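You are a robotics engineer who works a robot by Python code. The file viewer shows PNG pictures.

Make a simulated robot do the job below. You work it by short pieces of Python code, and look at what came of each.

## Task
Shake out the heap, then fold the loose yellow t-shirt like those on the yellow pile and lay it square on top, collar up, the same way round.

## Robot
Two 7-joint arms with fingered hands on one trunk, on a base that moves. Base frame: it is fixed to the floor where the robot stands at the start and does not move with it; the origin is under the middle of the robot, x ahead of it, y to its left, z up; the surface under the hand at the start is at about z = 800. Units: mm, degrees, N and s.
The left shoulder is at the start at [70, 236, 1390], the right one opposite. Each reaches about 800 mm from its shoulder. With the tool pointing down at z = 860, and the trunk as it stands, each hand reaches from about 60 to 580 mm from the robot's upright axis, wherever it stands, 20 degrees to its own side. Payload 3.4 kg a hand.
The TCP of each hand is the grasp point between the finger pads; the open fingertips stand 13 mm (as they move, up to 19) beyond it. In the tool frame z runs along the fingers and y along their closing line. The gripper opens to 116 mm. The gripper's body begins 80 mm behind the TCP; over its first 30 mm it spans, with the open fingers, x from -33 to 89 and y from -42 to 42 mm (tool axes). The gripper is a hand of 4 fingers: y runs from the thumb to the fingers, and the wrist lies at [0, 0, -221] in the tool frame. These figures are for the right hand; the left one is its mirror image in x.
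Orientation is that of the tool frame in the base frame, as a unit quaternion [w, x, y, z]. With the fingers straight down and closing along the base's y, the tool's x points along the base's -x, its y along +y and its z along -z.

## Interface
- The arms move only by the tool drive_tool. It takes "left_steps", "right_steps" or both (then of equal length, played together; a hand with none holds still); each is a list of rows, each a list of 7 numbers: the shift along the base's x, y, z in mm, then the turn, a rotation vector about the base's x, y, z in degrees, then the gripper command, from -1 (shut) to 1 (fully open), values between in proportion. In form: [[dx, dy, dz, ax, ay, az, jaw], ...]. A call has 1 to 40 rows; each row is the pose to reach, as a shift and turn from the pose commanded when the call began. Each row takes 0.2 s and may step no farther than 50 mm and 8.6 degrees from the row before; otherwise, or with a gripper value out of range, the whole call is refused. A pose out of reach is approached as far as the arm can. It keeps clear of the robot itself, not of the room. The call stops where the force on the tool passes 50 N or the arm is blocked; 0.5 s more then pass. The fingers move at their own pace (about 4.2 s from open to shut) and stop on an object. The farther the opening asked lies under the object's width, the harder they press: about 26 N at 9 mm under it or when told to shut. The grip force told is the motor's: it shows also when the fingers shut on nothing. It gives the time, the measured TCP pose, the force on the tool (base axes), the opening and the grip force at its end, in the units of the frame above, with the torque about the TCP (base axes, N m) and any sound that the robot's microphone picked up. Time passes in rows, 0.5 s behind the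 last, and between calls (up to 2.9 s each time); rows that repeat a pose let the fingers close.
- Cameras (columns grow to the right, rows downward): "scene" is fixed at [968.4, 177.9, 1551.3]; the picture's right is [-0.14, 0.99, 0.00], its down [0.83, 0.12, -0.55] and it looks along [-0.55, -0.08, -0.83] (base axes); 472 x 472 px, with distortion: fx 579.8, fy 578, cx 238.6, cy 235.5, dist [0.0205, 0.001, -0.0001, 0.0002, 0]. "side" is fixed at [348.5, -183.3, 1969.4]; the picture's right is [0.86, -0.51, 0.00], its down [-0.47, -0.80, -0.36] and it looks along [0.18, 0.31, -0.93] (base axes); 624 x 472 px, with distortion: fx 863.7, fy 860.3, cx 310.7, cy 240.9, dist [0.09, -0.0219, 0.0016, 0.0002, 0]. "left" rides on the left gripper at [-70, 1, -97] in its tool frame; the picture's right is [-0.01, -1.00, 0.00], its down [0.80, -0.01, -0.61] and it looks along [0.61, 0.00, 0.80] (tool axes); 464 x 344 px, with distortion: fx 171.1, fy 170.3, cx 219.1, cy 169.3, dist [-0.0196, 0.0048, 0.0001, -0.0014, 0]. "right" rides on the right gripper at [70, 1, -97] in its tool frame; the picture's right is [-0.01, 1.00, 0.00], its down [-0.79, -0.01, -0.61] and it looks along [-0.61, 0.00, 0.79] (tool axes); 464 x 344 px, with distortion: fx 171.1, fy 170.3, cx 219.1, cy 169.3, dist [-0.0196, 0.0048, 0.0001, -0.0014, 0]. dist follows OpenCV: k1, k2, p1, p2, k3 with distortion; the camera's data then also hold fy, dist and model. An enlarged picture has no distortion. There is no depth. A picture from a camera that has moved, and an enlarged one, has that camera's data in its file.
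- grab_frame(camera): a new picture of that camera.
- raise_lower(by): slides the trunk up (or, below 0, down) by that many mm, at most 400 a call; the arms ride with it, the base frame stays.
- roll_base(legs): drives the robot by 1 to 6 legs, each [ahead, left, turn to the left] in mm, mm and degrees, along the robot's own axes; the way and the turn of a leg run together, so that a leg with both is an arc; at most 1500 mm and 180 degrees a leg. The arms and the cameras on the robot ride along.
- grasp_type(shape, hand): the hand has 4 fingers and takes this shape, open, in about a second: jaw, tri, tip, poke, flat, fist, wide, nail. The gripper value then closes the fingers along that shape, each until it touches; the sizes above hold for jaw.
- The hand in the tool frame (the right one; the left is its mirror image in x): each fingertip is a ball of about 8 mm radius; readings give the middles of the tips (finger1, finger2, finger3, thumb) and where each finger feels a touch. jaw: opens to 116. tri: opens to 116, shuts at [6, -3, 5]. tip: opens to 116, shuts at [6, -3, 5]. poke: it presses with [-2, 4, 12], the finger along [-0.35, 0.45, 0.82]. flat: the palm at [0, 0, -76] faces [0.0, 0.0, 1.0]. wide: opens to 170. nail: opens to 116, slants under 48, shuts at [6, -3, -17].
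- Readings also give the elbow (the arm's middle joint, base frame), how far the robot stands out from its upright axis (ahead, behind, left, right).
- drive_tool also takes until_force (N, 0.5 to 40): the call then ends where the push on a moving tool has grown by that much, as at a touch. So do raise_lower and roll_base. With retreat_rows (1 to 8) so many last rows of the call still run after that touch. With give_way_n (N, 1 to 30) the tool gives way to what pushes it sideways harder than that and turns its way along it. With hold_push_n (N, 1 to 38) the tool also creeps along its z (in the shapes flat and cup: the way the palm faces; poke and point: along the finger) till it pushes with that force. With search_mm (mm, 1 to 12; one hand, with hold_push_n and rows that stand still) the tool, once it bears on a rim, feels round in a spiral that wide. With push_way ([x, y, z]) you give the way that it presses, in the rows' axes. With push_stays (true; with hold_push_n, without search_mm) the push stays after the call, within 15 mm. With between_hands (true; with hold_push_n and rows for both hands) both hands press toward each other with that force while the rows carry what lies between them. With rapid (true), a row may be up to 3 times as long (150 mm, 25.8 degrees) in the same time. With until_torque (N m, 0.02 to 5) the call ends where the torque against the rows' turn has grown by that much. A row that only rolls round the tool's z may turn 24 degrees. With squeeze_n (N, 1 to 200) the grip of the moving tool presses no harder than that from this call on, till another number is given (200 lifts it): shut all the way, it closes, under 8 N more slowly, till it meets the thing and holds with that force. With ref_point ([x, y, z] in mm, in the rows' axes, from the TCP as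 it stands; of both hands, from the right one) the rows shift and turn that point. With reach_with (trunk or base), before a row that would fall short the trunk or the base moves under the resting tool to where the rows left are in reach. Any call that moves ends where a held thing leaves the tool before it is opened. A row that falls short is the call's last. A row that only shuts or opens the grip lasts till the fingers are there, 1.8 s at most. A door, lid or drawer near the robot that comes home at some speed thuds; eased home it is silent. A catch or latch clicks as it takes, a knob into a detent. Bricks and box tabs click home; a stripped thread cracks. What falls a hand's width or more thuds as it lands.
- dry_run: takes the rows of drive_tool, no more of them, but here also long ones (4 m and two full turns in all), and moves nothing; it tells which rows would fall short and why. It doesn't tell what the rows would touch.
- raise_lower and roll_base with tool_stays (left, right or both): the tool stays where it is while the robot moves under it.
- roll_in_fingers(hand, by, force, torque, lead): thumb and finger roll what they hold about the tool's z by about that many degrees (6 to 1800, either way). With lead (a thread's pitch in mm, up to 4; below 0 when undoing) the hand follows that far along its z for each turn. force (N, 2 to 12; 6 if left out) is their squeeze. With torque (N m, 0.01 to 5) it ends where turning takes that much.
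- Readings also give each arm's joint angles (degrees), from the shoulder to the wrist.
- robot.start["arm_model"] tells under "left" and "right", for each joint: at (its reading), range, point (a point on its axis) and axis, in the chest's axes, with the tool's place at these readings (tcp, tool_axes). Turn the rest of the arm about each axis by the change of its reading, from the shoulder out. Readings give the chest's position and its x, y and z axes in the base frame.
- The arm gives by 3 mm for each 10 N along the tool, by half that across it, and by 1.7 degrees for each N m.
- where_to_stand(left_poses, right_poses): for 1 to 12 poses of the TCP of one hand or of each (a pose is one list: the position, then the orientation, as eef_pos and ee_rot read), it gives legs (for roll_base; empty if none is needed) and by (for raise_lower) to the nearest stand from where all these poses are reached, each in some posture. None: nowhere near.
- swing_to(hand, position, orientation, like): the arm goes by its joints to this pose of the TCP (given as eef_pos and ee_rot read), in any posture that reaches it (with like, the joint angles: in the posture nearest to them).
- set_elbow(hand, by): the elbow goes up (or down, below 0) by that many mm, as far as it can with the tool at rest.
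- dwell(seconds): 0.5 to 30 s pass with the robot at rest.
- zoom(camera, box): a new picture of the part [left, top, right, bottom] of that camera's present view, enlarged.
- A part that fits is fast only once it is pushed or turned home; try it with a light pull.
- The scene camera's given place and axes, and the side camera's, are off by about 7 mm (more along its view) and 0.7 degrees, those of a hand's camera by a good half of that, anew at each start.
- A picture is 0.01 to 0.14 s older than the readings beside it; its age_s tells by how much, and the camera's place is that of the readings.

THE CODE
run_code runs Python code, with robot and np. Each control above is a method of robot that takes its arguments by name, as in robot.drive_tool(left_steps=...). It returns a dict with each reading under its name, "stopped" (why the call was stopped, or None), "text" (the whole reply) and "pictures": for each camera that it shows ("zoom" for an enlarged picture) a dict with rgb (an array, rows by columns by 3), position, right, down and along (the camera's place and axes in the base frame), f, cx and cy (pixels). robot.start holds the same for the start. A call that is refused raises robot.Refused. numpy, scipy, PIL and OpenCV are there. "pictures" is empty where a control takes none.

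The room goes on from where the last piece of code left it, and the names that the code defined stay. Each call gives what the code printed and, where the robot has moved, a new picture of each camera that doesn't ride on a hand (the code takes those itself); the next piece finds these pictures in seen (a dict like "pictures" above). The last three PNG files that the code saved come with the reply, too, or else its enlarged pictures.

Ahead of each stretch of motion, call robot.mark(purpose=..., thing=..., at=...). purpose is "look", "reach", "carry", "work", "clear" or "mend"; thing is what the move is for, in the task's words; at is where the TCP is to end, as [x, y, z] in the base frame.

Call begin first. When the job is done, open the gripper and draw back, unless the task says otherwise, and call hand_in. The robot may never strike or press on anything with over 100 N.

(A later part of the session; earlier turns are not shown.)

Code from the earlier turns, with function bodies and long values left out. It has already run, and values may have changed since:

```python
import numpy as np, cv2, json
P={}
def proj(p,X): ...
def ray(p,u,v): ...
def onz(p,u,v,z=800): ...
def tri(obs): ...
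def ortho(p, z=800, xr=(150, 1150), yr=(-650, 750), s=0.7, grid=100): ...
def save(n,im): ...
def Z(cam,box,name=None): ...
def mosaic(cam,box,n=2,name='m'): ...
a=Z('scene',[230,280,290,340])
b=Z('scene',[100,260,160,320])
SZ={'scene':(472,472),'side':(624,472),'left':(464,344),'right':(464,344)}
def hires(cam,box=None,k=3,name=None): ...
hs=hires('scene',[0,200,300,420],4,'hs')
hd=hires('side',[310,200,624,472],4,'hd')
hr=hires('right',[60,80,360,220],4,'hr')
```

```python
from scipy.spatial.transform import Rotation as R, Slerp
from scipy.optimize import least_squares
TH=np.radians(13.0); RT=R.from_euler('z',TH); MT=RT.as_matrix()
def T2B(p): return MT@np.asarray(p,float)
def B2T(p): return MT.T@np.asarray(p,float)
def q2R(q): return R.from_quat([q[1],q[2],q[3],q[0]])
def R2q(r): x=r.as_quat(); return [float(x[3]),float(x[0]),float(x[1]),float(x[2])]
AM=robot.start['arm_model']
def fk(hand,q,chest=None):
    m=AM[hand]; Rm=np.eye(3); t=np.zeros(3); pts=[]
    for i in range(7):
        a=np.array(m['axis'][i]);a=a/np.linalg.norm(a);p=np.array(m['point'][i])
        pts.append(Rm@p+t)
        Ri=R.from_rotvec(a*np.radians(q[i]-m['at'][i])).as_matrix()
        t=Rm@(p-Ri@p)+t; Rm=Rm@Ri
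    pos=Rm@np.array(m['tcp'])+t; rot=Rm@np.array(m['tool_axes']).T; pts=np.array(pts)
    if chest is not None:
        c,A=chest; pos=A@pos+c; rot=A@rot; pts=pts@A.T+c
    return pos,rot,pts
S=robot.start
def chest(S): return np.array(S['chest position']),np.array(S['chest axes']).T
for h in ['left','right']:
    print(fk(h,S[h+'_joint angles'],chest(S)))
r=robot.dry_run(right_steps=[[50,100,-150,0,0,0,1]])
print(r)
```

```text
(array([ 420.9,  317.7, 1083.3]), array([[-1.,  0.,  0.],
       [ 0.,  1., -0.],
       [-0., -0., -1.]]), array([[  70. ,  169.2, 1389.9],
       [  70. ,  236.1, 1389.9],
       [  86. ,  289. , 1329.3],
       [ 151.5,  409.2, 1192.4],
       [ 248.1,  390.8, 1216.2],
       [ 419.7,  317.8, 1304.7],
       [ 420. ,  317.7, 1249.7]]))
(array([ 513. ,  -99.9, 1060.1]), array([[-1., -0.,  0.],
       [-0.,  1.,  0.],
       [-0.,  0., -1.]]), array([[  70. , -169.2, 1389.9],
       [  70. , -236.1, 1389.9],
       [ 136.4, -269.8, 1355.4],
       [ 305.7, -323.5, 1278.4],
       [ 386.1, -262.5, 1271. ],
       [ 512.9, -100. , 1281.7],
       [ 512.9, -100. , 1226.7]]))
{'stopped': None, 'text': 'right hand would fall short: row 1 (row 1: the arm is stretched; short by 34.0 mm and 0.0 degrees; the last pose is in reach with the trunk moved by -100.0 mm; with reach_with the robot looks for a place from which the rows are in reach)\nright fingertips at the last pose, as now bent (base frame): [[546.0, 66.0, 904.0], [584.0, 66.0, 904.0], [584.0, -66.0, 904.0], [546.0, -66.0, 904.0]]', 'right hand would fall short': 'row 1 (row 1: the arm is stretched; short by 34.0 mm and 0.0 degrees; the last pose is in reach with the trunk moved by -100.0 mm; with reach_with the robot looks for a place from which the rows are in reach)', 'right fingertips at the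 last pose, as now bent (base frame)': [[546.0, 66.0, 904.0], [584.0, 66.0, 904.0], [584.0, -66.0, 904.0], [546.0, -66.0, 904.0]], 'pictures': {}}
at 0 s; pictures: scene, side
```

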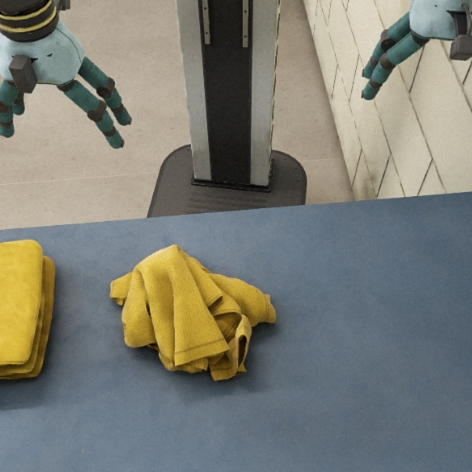

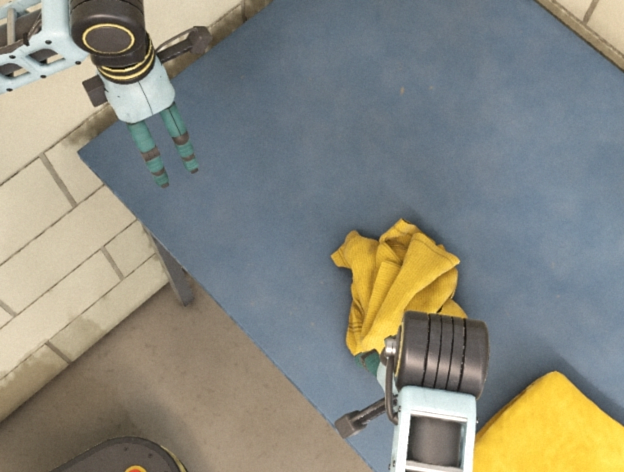

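```python
LOG=[]
def upd(r,quiet=False):
    global S
    S=dict(S); S.update({k:v for k,v in r.items() if k not in('pictures',)}); LOG.append({k:v for k,v in r.items() if k!='pictures'})
    if not quiet: status(r)
    return r
def status(r=None):
    r=r or S
    print('t',r.get('time'),'stopped',r.get('stopped'),'| base',S['robot x, y, heading'],'T',B2T(S['chest position']))
    for h in ['left','right']:
        Rm=MT.T@q2R(S[h+'_ee_rot']).as_matrix()
        print(h,'T',B2T(S[h+'_eef_pos']),'z',np.round(Rm[:,2],2).tolist(),'y',np.round(Rm[:,1],2).tolist(),'F',S[h+'_contact_force'],'gap',S[h+'_finger_gap'],'gf',S[h+'_grasp_force'],'elbowT',B2T(S[h+'_elbow']),'q',S[h+'_joint angles'])
    known=set(robot.start.keys())
    for k,v in r.items():
        if k not in known: print('  ',k,':',v)
def leg_to(u,v,hd):
    x,y,h=S['robot x, y, heading']; t=T2B([u,v,0]); dh=hd+13-h
    d=R.from_euler('z',-(h+dh/2),degrees=True).apply([t[0]-x,t[1]-y,0])/np.sinc(np.radians(dh/2)/np.pi)
    return [float(d[0]),float(d[1]),float(dh)]
robot.mark(purpose='reach',thing='loose yellow t-shirt (heap)',at=[682,85,840])
lg=leg_to(240,-110,0); print(lg)
r=upd(robot.roll_base(legs=[lg])); print(r['text'])
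```

```text
[252.6707803705938, -83.47373453729878, 12.9]
t 2.9 stopped None | base [256.1, -55.4, 13.1] T [ 240.6 -110.4 1389.8]
left T [ 660.7  207.  1082.3] z [0.0, -0.0, -1.0] y [0.0, 1.0, -0.0] F [0.4, 0.2, -0.5] gap 115.9 gf 0.0 elbowT [ 389.   298.1 1192. ] q [14.9, 40.2, -8.7, 112.5, 46.5, -115.2, 113.0]
right T [ 753.3 -211.4 1058.9] z [-0.0, -0.0, -1.0] y [0.0, 1.0, -0.0] F [0.3, -0.5, 0.1] gap 115.9 gf 0.1 elbowT [ 543.  -435.3 1279. ] q [62.6, 24.3, -70.6, 81.1, -115.7, 92.9, 141.9]
time: 2.9
left_eef_pos: [597.2, 350.3, 1082.3]
left_ee_rot: [0.001, -0.113, 0.994, -0.001]
left_contact_force: [0.4, 0.2, -0.5]
left_ft_torque: [-0.02, 0.08, -0.02]
left_finger_gap: 115.9
left_grasp_force: 0.0
left_shape: jaw
left_fingertips: [[-19.4, 65.6, 4.4], [18.9, 66.6, 5.0], [19.4, -65.4, 5.0], [-18.4, -66.3, 5.6]]
left_joint angles: [14.9, 40.2, -8.7, 112.5, 46.5, -115.2, 113.0]
left_elbow: [312.0, 378.0, 1192.0]
right_eef_pos: [781.5, -36.5, 1058.9]
right_ee_rot: [-0.001, -0.113, 0.994, -0.001]
right_contact_force: [0.3, -0.5, 0.1]
right_ft_torque: [0.09, 0.04, -0.02]
right_finger_gap: 115.9
right_grasp_force: 0.1
right_shape: jaw
right_fingertips: [[18.0, 66.2, 4.5], [-19.1, 66.1, 5.1], [-20.2, -66.1, 4.6], [18.9, -65.9, 4.7]]
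right_joint angles: [62.6, 24.3, -70.6, 81.1, -115.7, 92.9, 141.9]
right_elbow: [627.0, -302.0, 1279.0]
trunk travel left (down, up): [-897.0, 43.0]
robot x, y, heading: [256.1, -55.4, 13.1]
stands out: [570.0, 260.0, 480.0, 400.0]
chest position: [259.3, -53.4, 1389.8]
chest axes: [[0.9743, 0.2251, -0.0022], [-0.2251, 0.9743, -0.0008], [0.002, 0.0012, 1.0]]
at 3 s; pictures: scene, side
```

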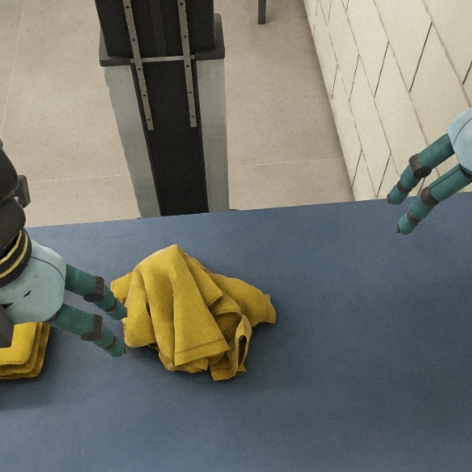

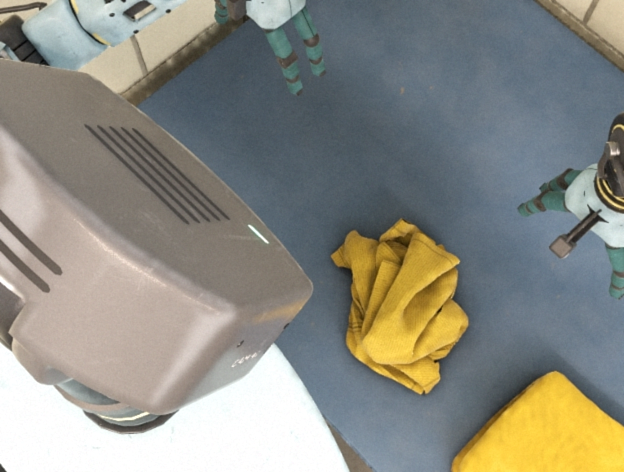

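```python
def grab(c):
    p=robot.grab_frame(camera=c)['pictures'][c]; P[c]=p; return p
pl=grab('left'); pr=grab('right'); S1=dict(S)
hl1=hires('left',None,2,'hl'); hr1=hires('right',None,2,'hr')
hd1=hires('side',[200,0,624,472],2.5,'hd'); hs1=hires('scene',None,2)
```

```text
at 3 s; pictures: hl.png, hr.png, hd.png
```

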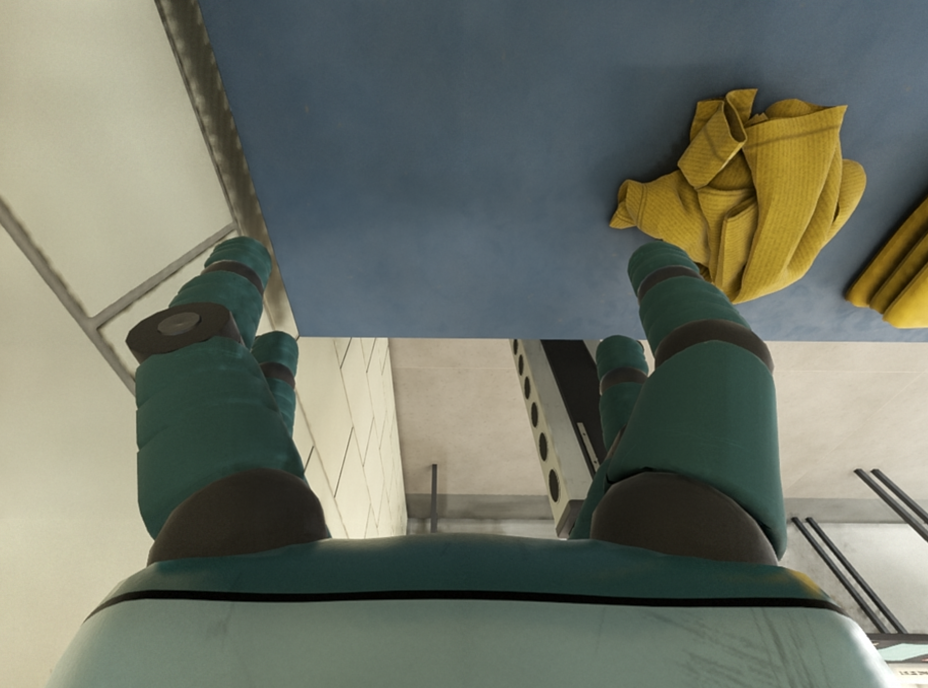

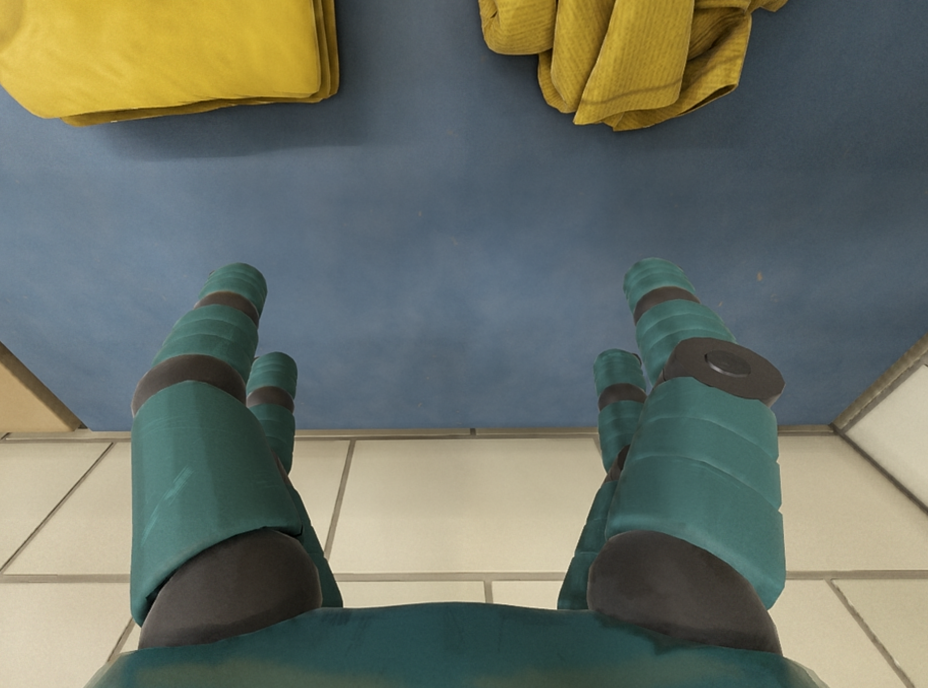

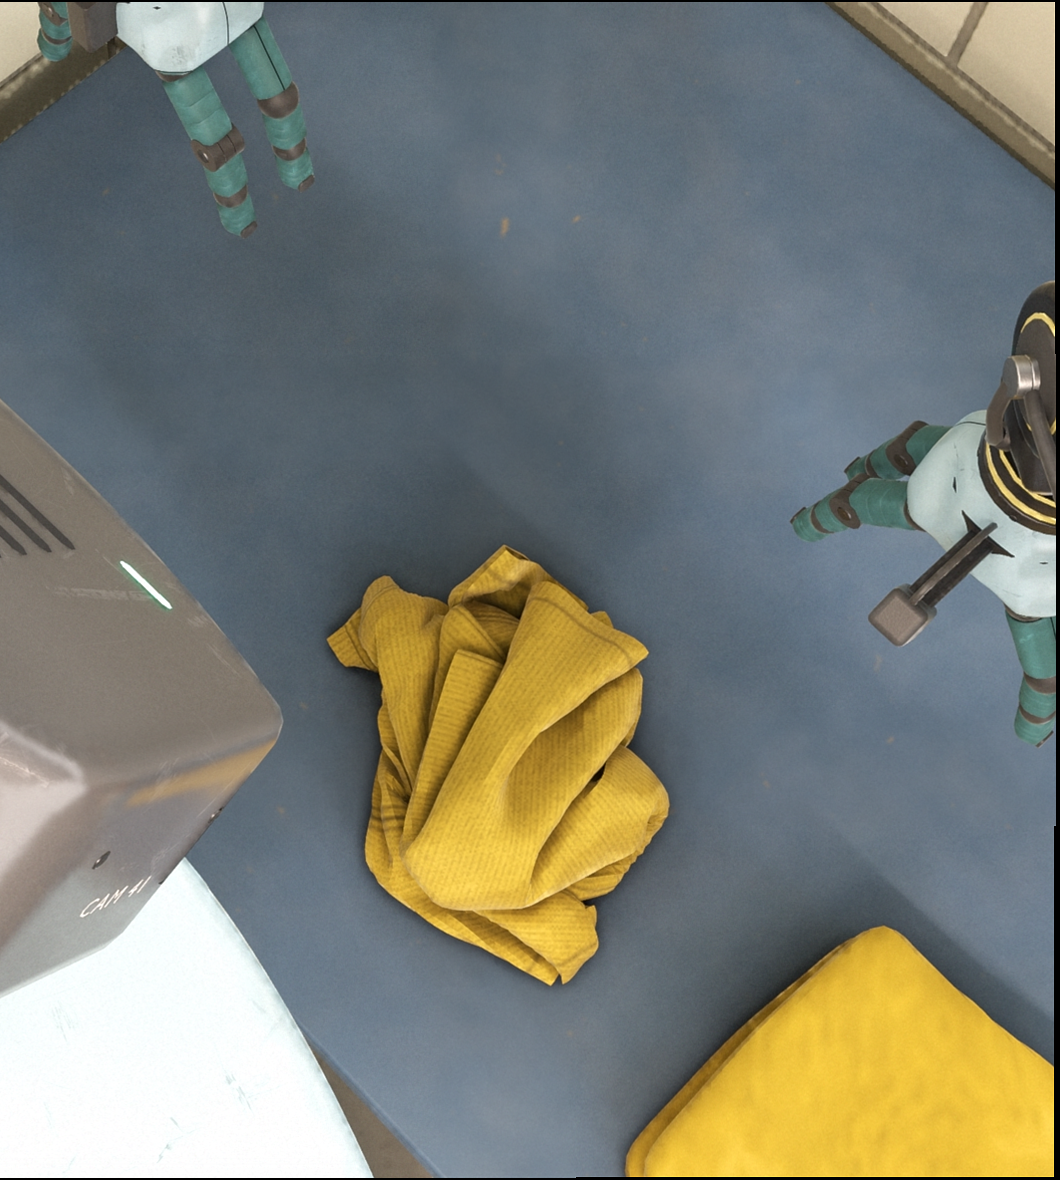

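```python
hl2=hires('left',[295,35,445,160],6,'hl'); hr2=hires('right',[0,0,420,85],3,'hr')
def tips(S,h): return q2R(S[h+'_ee_rot']).apply(np.array(S[h+'_fingertips']))+np.array(S[h+'_eef_pos'])
a=hires('scene',[60,260,160,370],5); b=hires('scene',[370,140,470,250],5); c=hires('side',[260,20,360,130],5); d=hires('side',[500,150,600,260],5)
ims=[]
for p in (a,b,c,d):
    im=p['rgb'].copy()
    for h in ('left','right'):
        for X in tips(S,h):
            uv=proj(p,X); rr=8*p['f']/((X-p['position'])@p['along'])
            if 0<uv[0]<500 and 0<uv[1]<550: cv2.circle(im,(int(uv[0]),int(uv[1])),int(rr),(255,0,0),1); print(h,X,uv)
    ims.append(im)
save('cal',np.vstack([np.hstack(ims[:2]),np.hstack(ims[2:])])); CAL=[a,b,c,d]
```

```text
right [ 749.1   24.  1054.3] [244.1 273.5]
right [ 785.3   32.2 1053.6] [237.1 460.4]
left [ 593.   282.2 1077.4] [101.7 294.1]
left [ 630.   289.8 1076.9] [141.  448.7]
left [ 593.   282.2 1077.4] [144.6 390.5]
left [ 630.   289.8 1076.9] [263.1 298.9]
right [ 749.1   24.  1054.3] [ 98.5 337.1]
right [ 785.3   32.2 1053.6] [204.7 236.8]
at 3 s; pictures: hl.png, hr.png, cal.png
```

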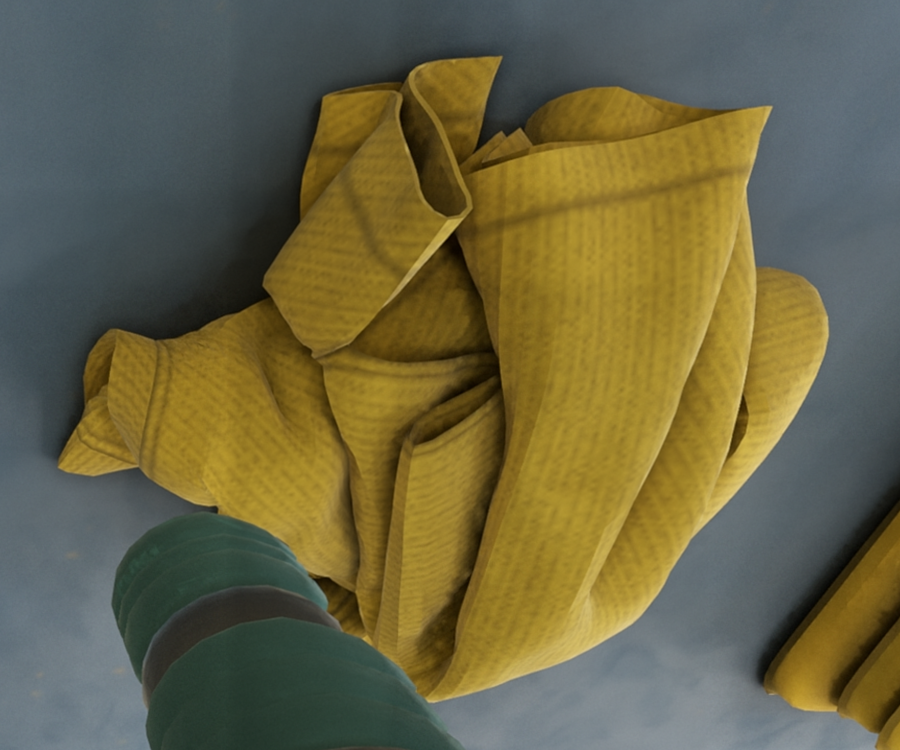

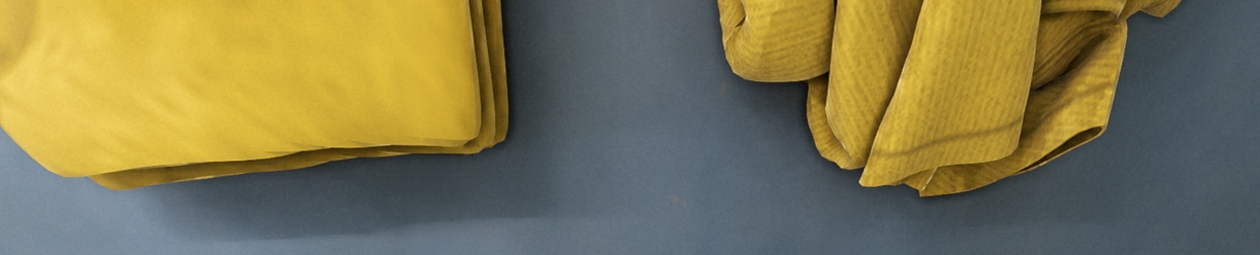

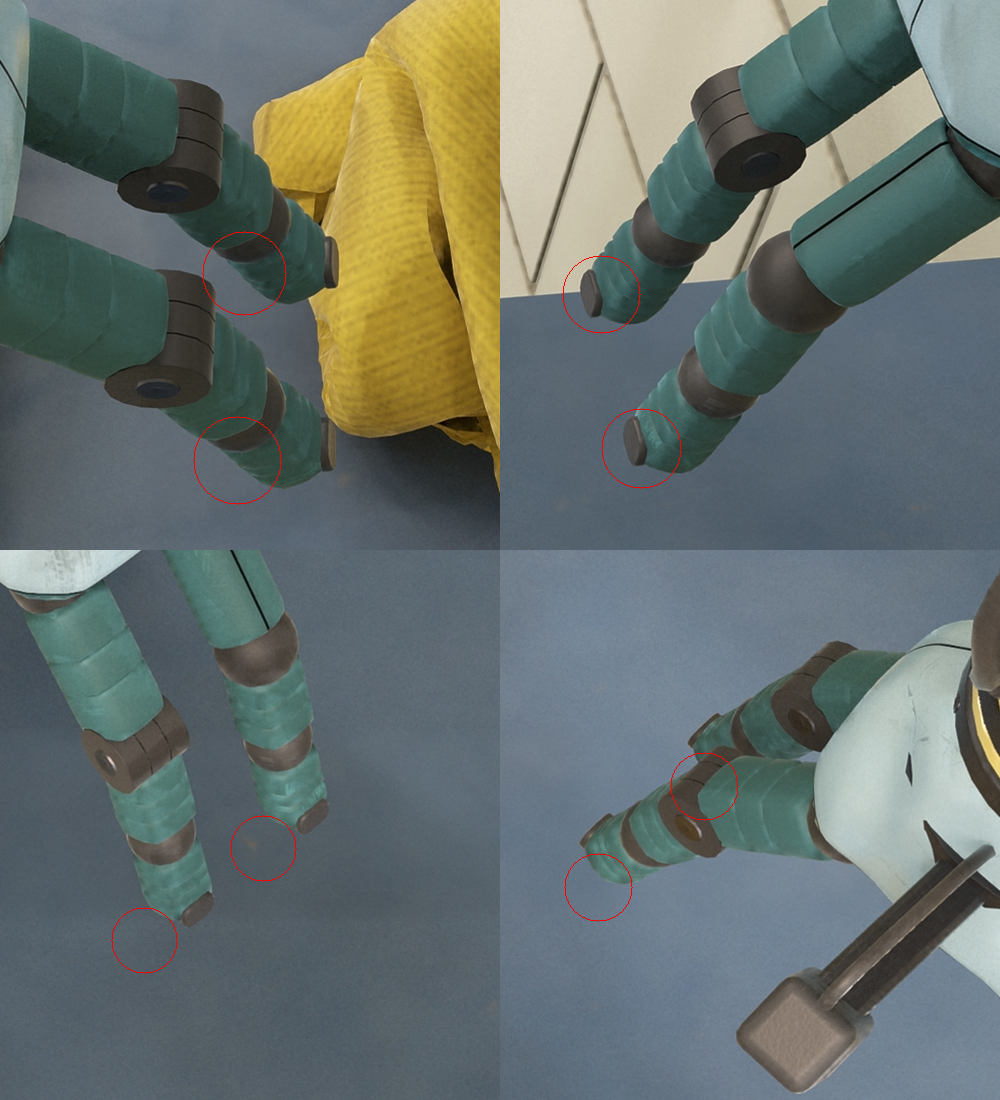

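```python
hd2=hires('side',[320,205,480,405],6,'hd')
hs2=hires('scene',[95,230,290,395],6,'hs')
```

```text
at 3 s; pictures: hd.png, hs.png
```

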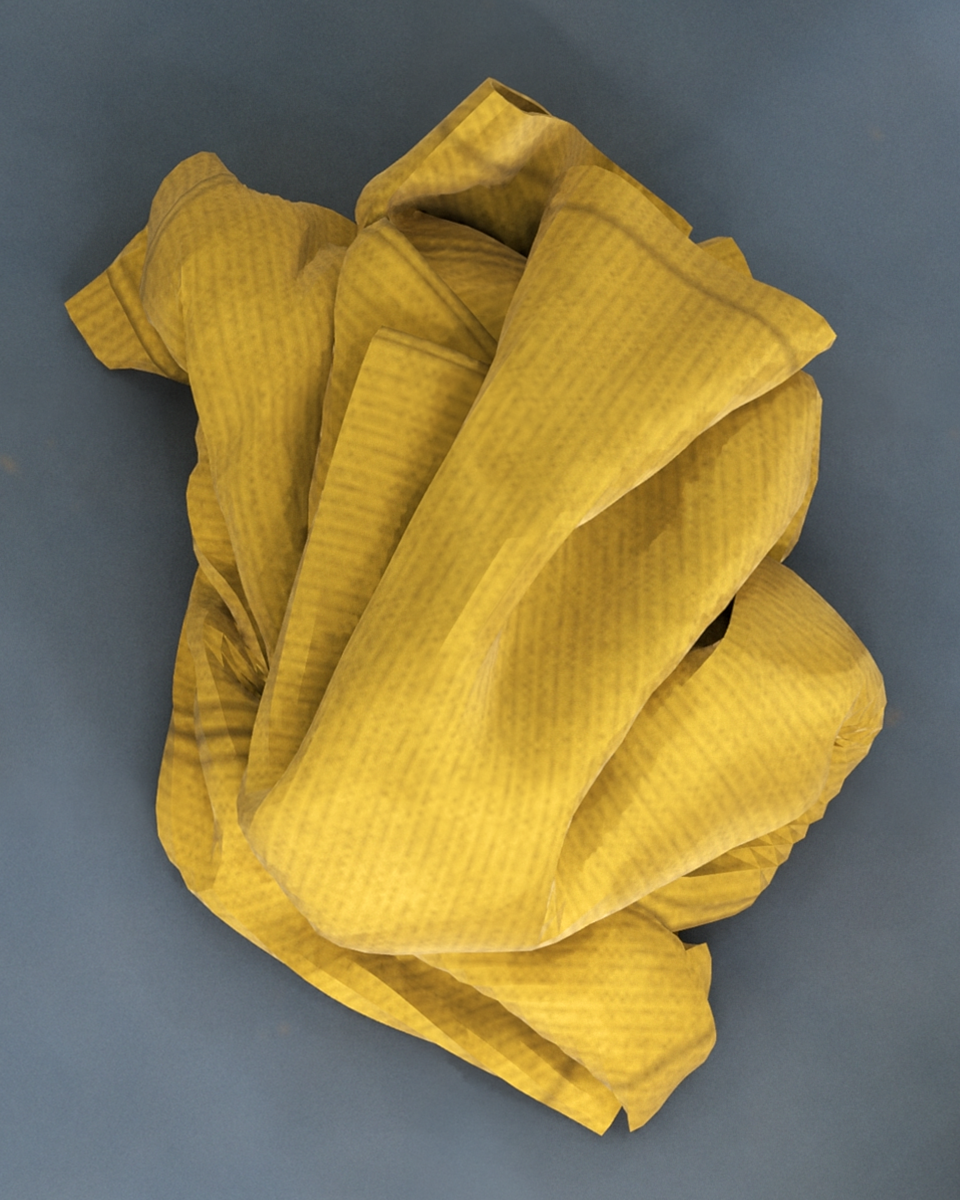

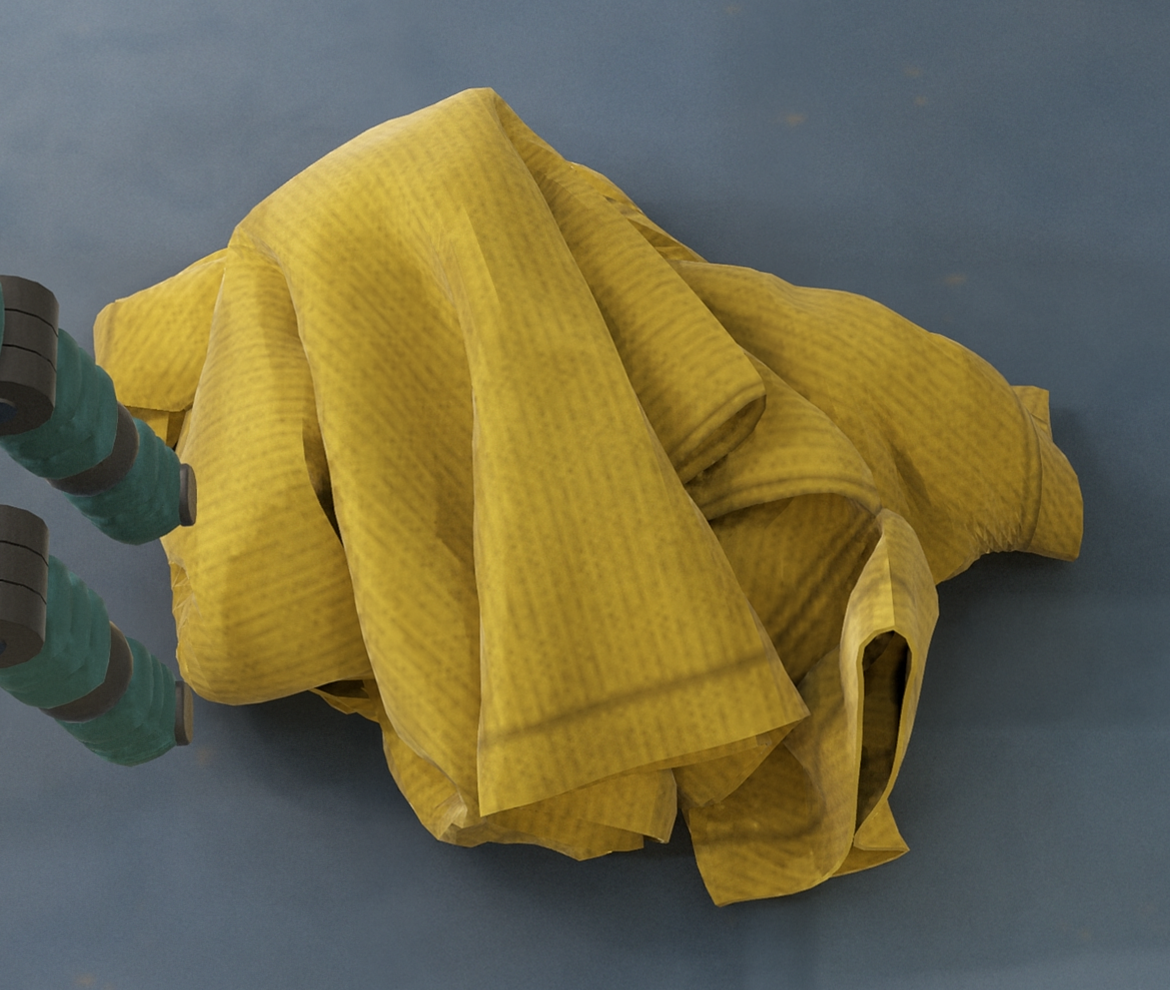

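```python
for p,n in [(hs,'scene'),(hs1,'scene'),(hs2,'scene'),(hd,'side'),(hd1,'side'),(hd2,'side'),(hr,'right'),(hr1,'right'),(hr2,'right'),(hl1,'left'),(hl2,'left'),(CAL[0],'scene'),(CAL[1],'scene'),(CAL[2],'side'),(CAL[3],'side')]: p['cam']=n
CORR={c:np.zeros(6) for c in SZ}
def corr(p,C=None):
    c=(C or CORR)[p['cam']]; A=np.stack([p['right'],p['down'],p['along']],1)
    A2=A@R.from_rotvec(np.radians(c[3:])).as_matrix(); q=dict(p)
    q['position']=p['position']+A@c[:3]; q['right'],q['down'],q['along']=A2.T; return q
spots=[[(hs,1016,306),(hd,45,329),(hr,1112,87),(hl2,72,555)],[(hs,908,200),(hd,10,497)],[(hs,437,774),(hd,785,455),(hr2,677,199)],[(hs,211,169),(hr,466,51)],
[(hd,985,384),(hr,714,472),(hr1,420,213)],[(hd,963,262),(hr,765,491),(hr1,455,241)],[(hd1,505,226),(hr1,759,276)],[(hd1,577,219),(hr1,717,288)],[(hs,515,624),(hr2,724,88),(hd2,893,712)]]
free=[[(hs2,481,815),(hd2,836,338),(hr,902,409),(hl2,772,106),(hr2,861,184)],[(hs2,1048,389),(hd2,65,304),(hr,1145,149),(hl2,58,467)],[(hs2,718,905),(hl2,501,56),(hr2,920,196)],[(hs2,764,393),(hd2,380,328),(hl2,410,437)]]
tr,tl=tips(S1,'right'),tips(S1,'left')
known=[(CAL[0],290,263,tr[0]),(CAL[0],285,447,tr[1]),(CAL[1],130,285,tl[2]),(CAL[1],175,435,tl[3]),(CAL[2],180,335,tl[2]),(CAL[2],293,247,tl[3]),(CAL[3],117,300,tr[0])]
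print(tr,tl)
def bundle(ztab=None):
    cams=list(SZ)
    def res(x):
        C={c:x[6*i:6*i+6] for i,c in enumerate(cams)}; zt=x[24]; o=25; out=[]
        def e(p,u,v,X,s):
            q=corr(p,C); return list((proj(q,X)-[u,v])*np.linalg.norm(X-q['position'])/q['f']/s)
        for g in spots:
            X=np.array([x[o],x[o+1],zt]);o+=2
            for p,u,v in g: out+=e(p,u,v,X,0.8)
        for g in free:
            X=x[o:o+3];o+=3
            for p,u,v in g: out+=e(p,u,v,X,1.0)
        for p,u,v,X in known: out+=e(p,u,v,X,2.0)
        for c in cams:
            k=1 if c in('scene','side') else .55
            out+=list(C[c]/(k*np.array([4,4,7,.45,.45,.45])))
        out.append((zt-800)/10 if ztab is None else (zt-ztab)/0.7)
        return np.array(out)
    x0=np.concatenate([np.zeros(24),[800]]+[onz(*g[0])[:2] for g in spots]+[tri(g)[0] for g in free])
    s=least_squares(res,x0,loss='soft_l1')
    for i,c in enumerate(cams): CORR[c]=s.x[6*i:6*i+6]; print(c,np.round(CORR[c],2).tolist())
    print('table z',s.x[24],'rms',np.sqrt(np.mean(s.fun**2)),'max',np.abs(s.fun).max()); return s
s=bundle(); print(np.round(s.fun,1))
def triT(*obs):
    X,e=tri([(corr(p),u,v) for p,u,v in obs]); return B2T(X),np.round(e,1)
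def onT(p,u,v,z=800): return B2T(onz(corr(p),u,v,z))
print('A',triT(*free[0])); print('C1',triT(*free[2])); print('collar',triT(*free[3]))
print('B',triT((hs2,808,714),(hd2,570,168),(hl2,465,175),(hr2,1016,155)))
print('looptop',triT((hs2,890,630),(hd2,490,79),(hl2,468,212),(hr2,1105,130)))
print('loop base',triT((hs2,880,510),(hd2,360,222),(hl2,318,356)))
print('loop bottom',triT((hs2,853,846),(hl2,402,90)), triT((hs2,909,851),(hl2,323,96)))
print('ridge',triT((hs2,490,90),(hd2,243,815),(hl2,430,700)))
print('valley end',triT((hs2,445,838),(hr2,843,168)))
```

```text
[[ 749.1   24.  1054.3]
 [ 785.3   32.2 1053.6]
 [ 816.   -96.4 1054.4]
 [ 777.9 -105.  1054.4]] [[ 601.4  418.6 1077.8]
 [ 563.8  410.9 1077.1]
 [ 593.   282.2 1077.4]
 [ 630.   289.8 1076.9]]
scene [-2.31, 3.66, -5.0, 0.23, -0.48, 0.37]
side [-1.36, 0.33, 4.93, -0.6, -0.1, -0.73]
left [-3.88, 1.49, 3.81, -0.09, -0.21, -0.07]
right [-2.12, -0.66, 1.56, -0.15, -0.14, 0.05]
table z 801.2867966701924 rms 2.062793118279717 max 17.633244562535168
[ 0.3  0.1  0.2 -0.5 -0.5 -0.9  0.1 -0.2 -0.1 -0.4  0.2 -0.3  0.4 -0.1
  0.2 -0.5 -0.5 -0.3 -0.4 -0.3  0.4  0.1 -0.2  0.2 -0.3  0.5  0.4 -0.
  0.8 -0.4  0.9 -0.2 -0.6 -0.7  0.2 -0.3 -0.  -0.3 -0.7 12.2  0.2 17.6
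  0.3 -0.   0.   0.5 -0.4  1.4 -0.5  0.  -0.  -0.1 -0.4  0.2 -0.2 -0.1
  0.5 -0.1  0.   0.1 -0.3 -0.4 -0.4  0.2 -0.1  0.4 -0.5 -0.3 -0.1 -0.6
  0.2 -0.4  0.5  2.   0.4 -0.   0.   1.5 -0.1  0.3 -0.1  0.3  0.1 -0.1
 -0.4  0.2 -1.6  0.3 -0.8 -0.   0.3  0.4 -0.6  0.9 -0.7  0.5 -1.1  0.8
 -0.3  0.1  0.7 -1.3 -0.2 -1.6 -1.8  0.7  1.  -0.4 -0.9 -0.3 -1.  -0.3
  0.4 -0.6 -0.6  0.2  0.1]
A (array([ 712.7, -111.2,  850.5]), array([0.4, 0.2, 0.4, 0.3, 0.4]))
C1 (array([722.6, -63.3, 811.2]), array([0.5, 0.5, 0.2]))
collar (array([631.5, -43.5, 872.2]), array([1.5, 0.1, 1.5]))
B (array([698.2, -40. , 851.1]), array([1.2, 1.4, 1.8, 3.4]))
looptop (array([690.9, -20.9, 879.5]), array([1.1, 2.5, 1.1, 0.5]))
loop base (array([651.3, -19.1, 853.5]), array([1.2, 0.9, 0.7]))
loop bottom (array([714.9, -32.7, 820.2]), array([0.7, 0.7])) (array([712.4, -19.9, 806.1]), array([0.2, 0.2]))
ridge (array([ 536.6, -102.9,  862.2]), array([1.4, 3.2, 2.8]))
valley end (array([ 708.6, -118.6,  832.8]), array([2.3, 2.3]))
at 3 s; pictures: none, as the robot has not moved
```

```python
spots[8]=spots[8][:2]; s=bundle()
def orthoT(p,z=801,ur=(400,1100),vr=(-350,450),s=1.2,grid=50,name=None,marks=()):
    q=corr(p); H=int((ur[1]-ur[0])*s);W=int((vr[1]-vr[0])*s)
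    us=ur[1]-np.arange(H)/s; vs=vr[1]-np.arange(W)/s
    X=np.stack([np.repeat(us[:,None],W,1),np.repeat(vs[None],H,0),np.full((H,W),z)],-1)@MT.T
    uv=proj(q,X).astype(np.float32); im=cv2.remap(p['rgb'],uv[...,0],uv[...,1],cv2.INTER_CUBIC)
    if grid:
        ov=im.copy(); U=range(int(np.ceil(ur[0]/grid))*grid,int(ur[1]),grid); V=range(int(np.ceil(vr[0]/grid))*grid,int(vr[1]),grid)
        for x in U: r=int(round((ur[1]-x)*s));cv2.line(ov,(0,r),(W,r),(255,255,255),1)
        for y in V: c=int(round((vr[1]-y)*s));cv2.line(ov,(c,0),(c,H),(255,255,255),1)
        im=cv2.addWeighted(ov,0.25,im,0.75,0)
        for x in U: cv2.putText(im,str(x),(2,int((ur[1]-x)*s)-2),0,0.4,(255,0,0),1)
        for y in V: cv2.putText(im,str(y),(int((vr[1]-y)*s)+2,12),0,0.4,(255,0,0),1)
    for m in marks: cv2.circle(im,(int((vr[1]-m[1])*s),int((ur[1]-m[0])*s)),int(8*s),(255,0,0),1)
    if name: save(name,im)
    return im
mk=[(700,-38),(662,-40),(704,-122),(666,-124)]
save('o',np.hstack([orthoT(p,860,(520,760),(-180,60),2,20,marks=mk) for p in (hd2,hs2,hl2)]))
```

```text
scene [-2.14, 3.37, -4.98, 0.2, -0.49, 0.39]
side [-1.29, 0.12, 4.98, -0.62, -0.1, -0.76]
left [-3.84, 1.41, 3.89, -0.08, -0.22, -0.07]
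right [-2.2, -0.6, 1.5, -0.13, -0.15, 0.04]
table z 800.948071089436 rms 2.081121307069486 max 17.689379263939788
at 3 s; pictures: o.png
```

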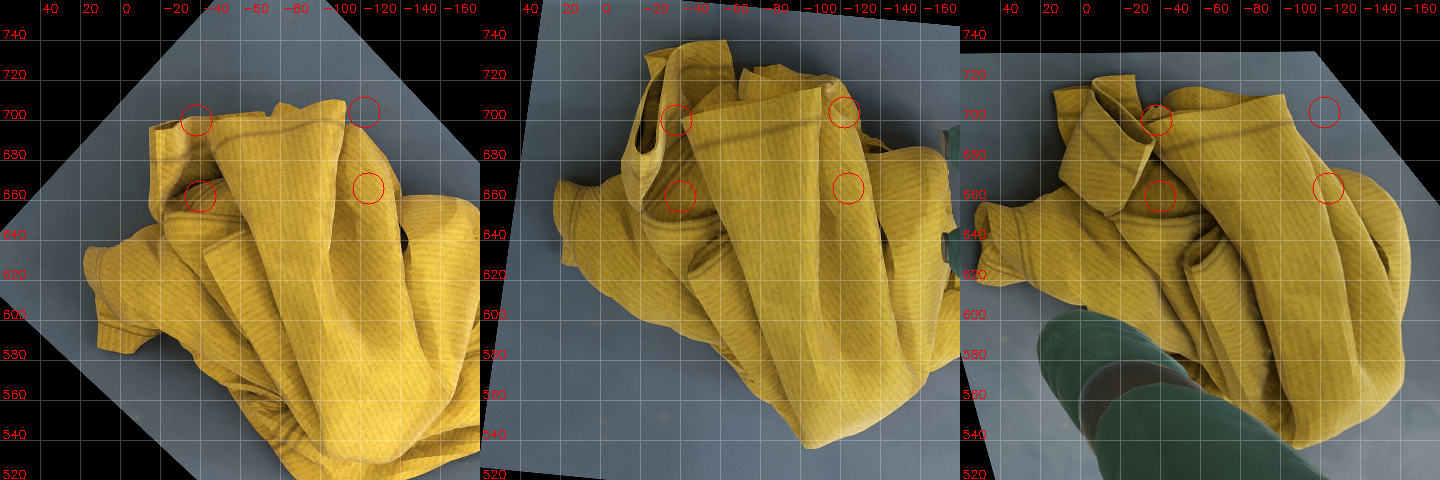

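```python
from scipy.interpolate import PchipInterpolator
R0={'left':R.from_matrix(np.diag([-1,1,-1.])),'right':R.from_matrix(np.diag([1,-1,-1.]))}
def ori(h,yaw,pitch,roll):
    # roll: about u, pitch: fingers forward, both in table axes, after yaw (camera bearing)
    return RT*R.from_euler('x',roll,degrees=True)*R.from_euler('y',-pitch,degrees=True)*R.from_euler('z',yaw,degrees=True)*R0[h]
def meas(h,yaw0=0):
    M=RT.inv()*q2R(S[h+'_ee_rot'])*R0[h].inv()
    roll,p,yaw=M.as_euler('XYZ',degrees=True)
    if abs(p)>80:
        s=least_squares(lambda a:np.r_[(ori(h,*a).inv()*q2R(S[h+'_ee_rot'])).as_rotvec(),1e-4*(a-CUR[h][3:6])],CUR[h][3:6]); return np.r_[B2T(S[h+'_eef_pos']),s.x]
    yaw=(yaw-yaw0+180)%360-180+yaw0
    return np.r_[B2T(S[h+'_eef_pos']),yaw,-p,roll]
CUR={'left':np.r_[meas('left',0),116],'right':np.r_[meas('right',-180),116]}
def sync(h): CUR[h]=np.r_[meas(h,CUR[h][3]),CUR[h][6]]
def rows_from(h,Q):
    c=CUR[h]; r0=ori(h,*c[3:6]); out=[]
    for q in Q:
        rv=(ori(h,*q[3:6])*r0.inv()).as_rotvec(degrees=True)
        out.append([float(a) for a in np.r_[T2B(q[:3]-c[:3]),rv,np.clip(q[6]/58-1,-1,1)]])
    return out
def path(h,wps,ts):
    W=[CUR[h].copy()]
    for w in wps:
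        w=[W[-1][i] if (i>=len(w) or w[i] is None) else w[i] for i in range(7)]; W.append(np.array(w,float))
    W=np.array(W); t=np.r_[0,ts]
    f=PchipInterpolator(np.r_[-1,t,t[-1]+1],np.vstack([W[0],W,W[-1]]))
    return f(np.arange(1,int(t[-1])+1))
def chk(h,Q):
    A=np.vstack([CUR[h],Q]); d=np.linalg.norm(np.diff(A[:,:3],axis=0),axis=1).max()
    a=max((ori(h,*A[i+1,3:6])*ori(h,*A[i,3:6]).inv()).magnitude() for i in range(len(Q)))
    return round(d,1),round(np.degrees(a),1)
def play(L=None,Rr=None,dry=False,quiet=False,**kw):
    a={}
    for h,Q in (('left',L),('right',Rr)):
        if Q is not None:
            a[h+'_steps']=rows_from(h,Q)
            if dry: print(h,'max step',chk(h,Q))
    if dry:
        r=robot.dry_run(**a); print(r['text']); return r
    r=upd(robot.drive_tool(**a,**kw),quiet)
    for h,Q in (('left',L),('right',Rr)):
        if Q is not None:
            CUR[h]=Q[-1].copy()
            if r['stopped'] or 'hold_push_n' in kw or 'reach_with' in kw or np.linalg.norm(B2T(S[h+'_eef_pos'])-Q[-1][:3])>6: sync(h)
    extra=[l for l in r['text'].split('\n') if l.split(':')[0] not in robot.start]
    if extra: print(extra)
    return r
print(CUR)
QR=path('right',[[715,-130,1020,-90,0,0,85],[686,-80,930,0,0,0,70]],[14,28])
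QL=path('left',[[655,190,1000,0,0,0,44]],[28])
play(QL,QR,dry=True)
```

```text
{'left': array([ 660.7,  207. , 1082.3,   -0. ,    0.1,   -0.1,  116. ]), 'right': array([ 753.3, -211.4, 1058.9, -180. ,   -0.1,   -0.1,  116. ])}
left max step (np.float64(4.5), np.float64(0.0))
right max step (np.float64(10.3), np.float64(8.6))
right hand would fall short: row 28 (row 28: joint 5, 7 at its end (1 is at the shoulder); short by 2.0 mm and 141.0 degrees; another posture of the arm reaches the last pose; with reach_with the robot looks for a place from which the rows are in reach)
left fingertips at the last pose, as now bent (base frame): [[599.0, 400.0, 996.0], [562.0, 392.0, 996.0], [591.0, 263.0, 995.0], [628.0, 272.0, 995.0]]
right fingertips at the last pose, as now bent (base frame): [[719.0, 15.0, 925.0], [682.0, 7.0, 925.0], [652.0, 135.0, 925.0], [689.0, 144.0, 925.0]]
at 3 s; pictures: scene, side
```

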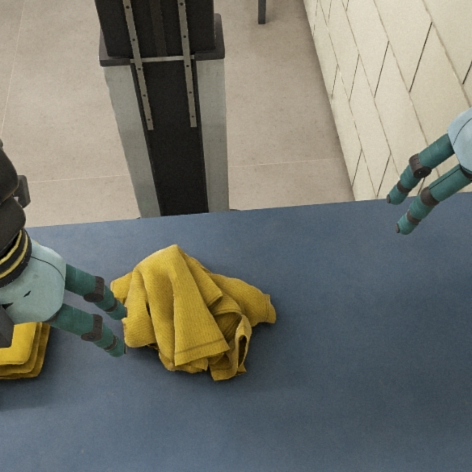

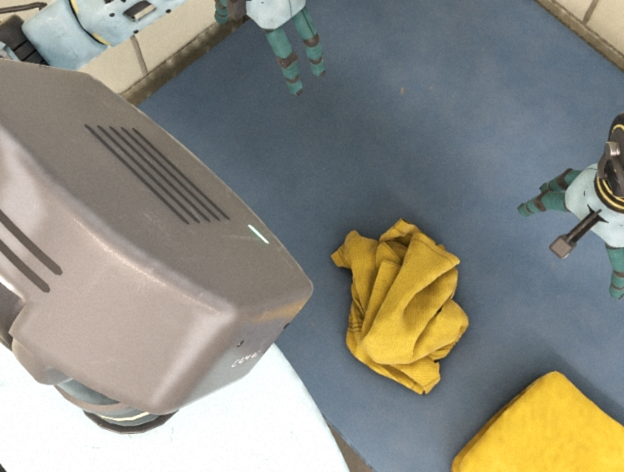

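```python
def rows_from(h,Q):
    c=CUR[h]; r0=ori(h,*c[3:6]); out=[]; prev=np.zeros(3)
    for q in Q:
        rv=(ori(h,*q[3:6])*r0.inv()).as_rotvec(degrees=True); n=np.linalg.norm(rv)
        if n>1e-6:
            alt=rv*(1-360/n)
            if np.linalg.norm(alt-prev)<np.linalg.norm(rv-prev): rv=alt
        prev=rv
        out.append([float(a) for a in np.r_[T2B(q[:3]-c[:3]),rv,np.clip(q[6]/58-1,-1,1)]])
    return out
QR=path('right',[[715,-130,1020,-90,0,0,85],[686,-80,930,0,0,0,70]],[15,30])
QL=path('left',[[655,190,1000,0,0,0,44]],[30])
play(QL,QR,dry=True);
```

```text
left max step (np.float64(4.2), np.float64(0.0))
right max step (np.float64(9.6), np.float64(8.0))
every row is in reach
left fingertips at the last pose, as now bent (base frame): [[599.0, 400.0, 996.0], [562.0, 392.0, 996.0], [591.0, 263.0, 995.0], [628.0, 272.0, 995.0]]
right fingertips at the last pose, as now bent (base frame): [[719.0, 15.0, 925.0], [682.0, 7.0, 925.0], [652.0, 135.0, 925.0], [689.0, 144.0, 925.0]]
at 3 s; pictures: scene, side
```

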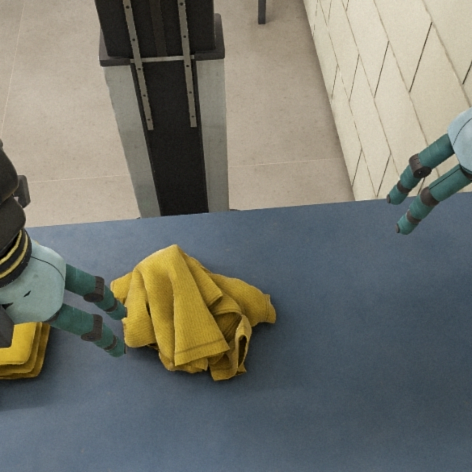

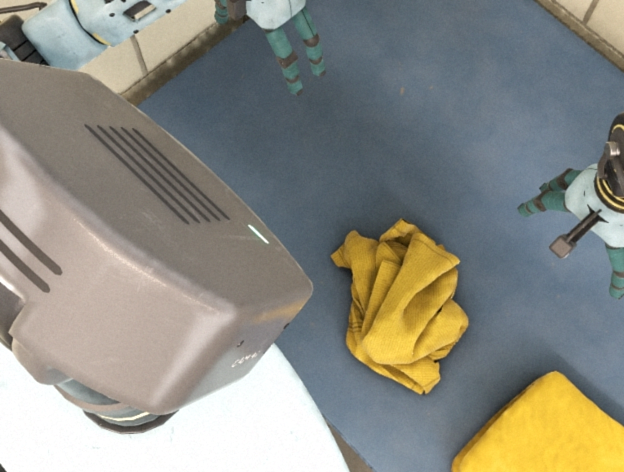

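```python
robot.mark(purpose='reach',thing='sleeve of the loose yellow t-shirt',at=T2B([685,-80,850]).tolist())
play(QL,QR)
_h=hires
def hires(cam,box=None,k=3,name=None):
    q=_h(cam,box,k,name); q['cam']=cam; return q
def mark_pts(p,pts,name,rad=8):
    im=p['rgb'].copy(); q=corr(p)
    for X in pts:
        X=T2B(X); uv=proj(q,X); cv2.circle(im,(int(uv[0]),int(uv[1])),max(1,int(rad*q['f']/((X-q['position'])@q['along']))),(255,0,0),1)
    save(name,im)
h=hires('right',None,2.5)
mark_pts(h,[[704,-37,850],[666,-37,850],[704,-123,850],[666,-123,850]],'hr')
```

```text
t 10.1 stopped None | base [256.1, -55.4, 13.1] T [ 241.1 -109.8 1389.7]
left T [ 654.5  189.  1000. ] z [0.0, -0.0, -1.0] y [0.0, 1.0, -0.0] F [0.2, 0.2, 0.1] gap 44.9 gf 0.0 elbowT [ 378.4  323.2 1213. ] q [14.1, 49.2, -26.3, 107.8, 50.3, -95.0, 120.5]
right T [685.1 -81.1 930.2] z [-0.0, -0.0, -1.0] y [0.0, -1.0, 0.0] F [0.2, -0.5, 0.2] gap 69.7 gf 0.1 elbowT [ 550.9 -334.5 1262. ] q [63.0, 3.2, -98.1, 65.4, -111.8, 71.0, -22.3]
   left joints allow a turn about the tool's z of : [300.0, -100.0]
   right joints allow a turn about the tool's z of : [210.0, -150.0]
["left joints allow a turn about the tool's z of: [300.0, -100.0]", "right joints allow a turn about the tool's z of: [210.0, -150.0]"]
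at 10 s; pictures: scene, side, hr.png
```

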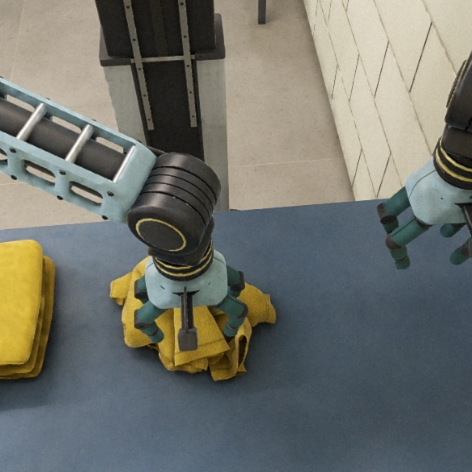

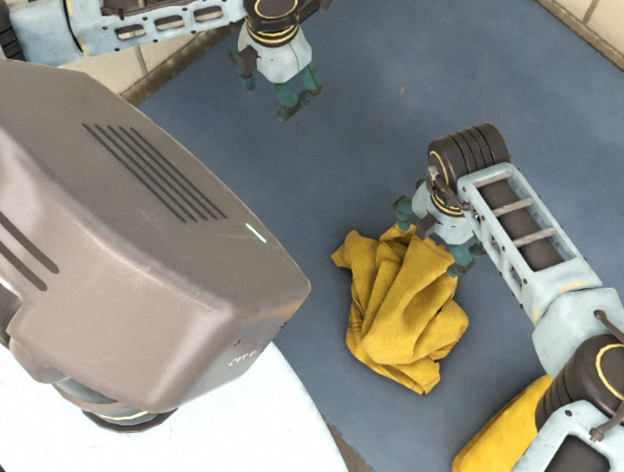

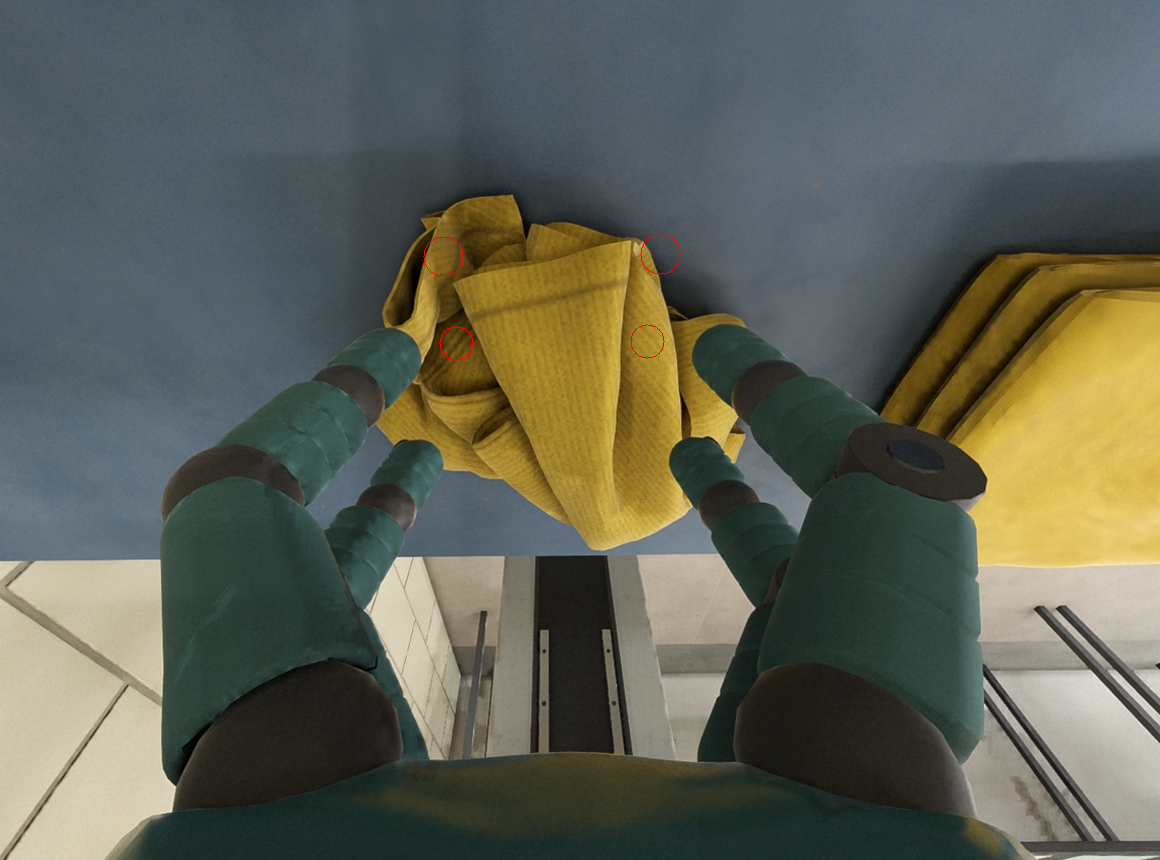

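```python
play(None,path('right',[[686,-82,849,0,0,0,68]],[7]))
Q=path('right',[[686,-82,851,0,0,0,0]],[12]); Q=np.vstack([Q,Q[-1:],Q[-1:]])
play(None,Q)
h=hires('right',[100,60,360,260],3.5,'hr')
```

```text
t 12.1 stopped None | base [256.1, -55.4, 13.1] T [ 241.  -109.7 1389.7]
left T [ 654.6  189.  1000. ] z [0.0, -0.0, -1.0] y [0.0, 1.0, -0.0] F [0.1, 0.1, 0.0] gap 44.9 gf 0.0 elbowT [ 378.4  323.2 1213. ] q [14.1, 49.2, -26.3, 107.7, 50.3, -95.0, 120.5]
right T [685.3 -82.3 849.1] z [-0.0, -0.0, -1.0] y [0.0, -1.0, 0.0] F [0.7, -0.1, 0.8] gap 69.5 gf 0.0 elbowT [ 522.2 -289.9 1228. ] q [54.2, -6.2, -100.4, 42.6, -112.3, 61.0, -32.1]
   right joints allow a turn about the tool's z of : [210.0, -140.0]
["right joints allow a turn about the tool's z of: [210.0, -140.0]"]
t 16.9 stopped None | base [256.1, -55.4, 13.1] T [ 241.  -109.7 1389.7]
left T [ 654.5  189.1 1000. ] z [0.0, -0.0, -1.0] y [0.0, 1.0, -0.0] F [0.2, 0.3, 0.1] gap 44.9 gf 0.0 elbowT [ 378.4  323.2 1213. ] q [14.1, 49.2, -26.3, 107.7, 50.3, -95.0, 120.5]
right T [685.7 -82.6 850.5] z [-0.0, -0.0, -1.0] y [0.0, -1.0, 0.0] F [1.4, -0.8, 0.3] gap 15.5 gf 26.1 elbowT [ 523.9 -291.3 1229. ] q [54.4, -5.9, -100.4, 43.2, -112.4, 61.2, -31.9]
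   left_mean force : [0.11, 0.09, 0.05]
   right_mean force : [0.84, -0.66, 0.37]
   right joints allow a turn about the tool's z of : [210.0, -140.0]
['left_mean force: [0.11, 0.09, 0.05]', 'right_mean force: [0.84, -0.66, 0.37]', "right joints allow a turn about the tool's z of: [210.0, -140.0]"]
at 17 s; pictures: scene, side, hr.png
```

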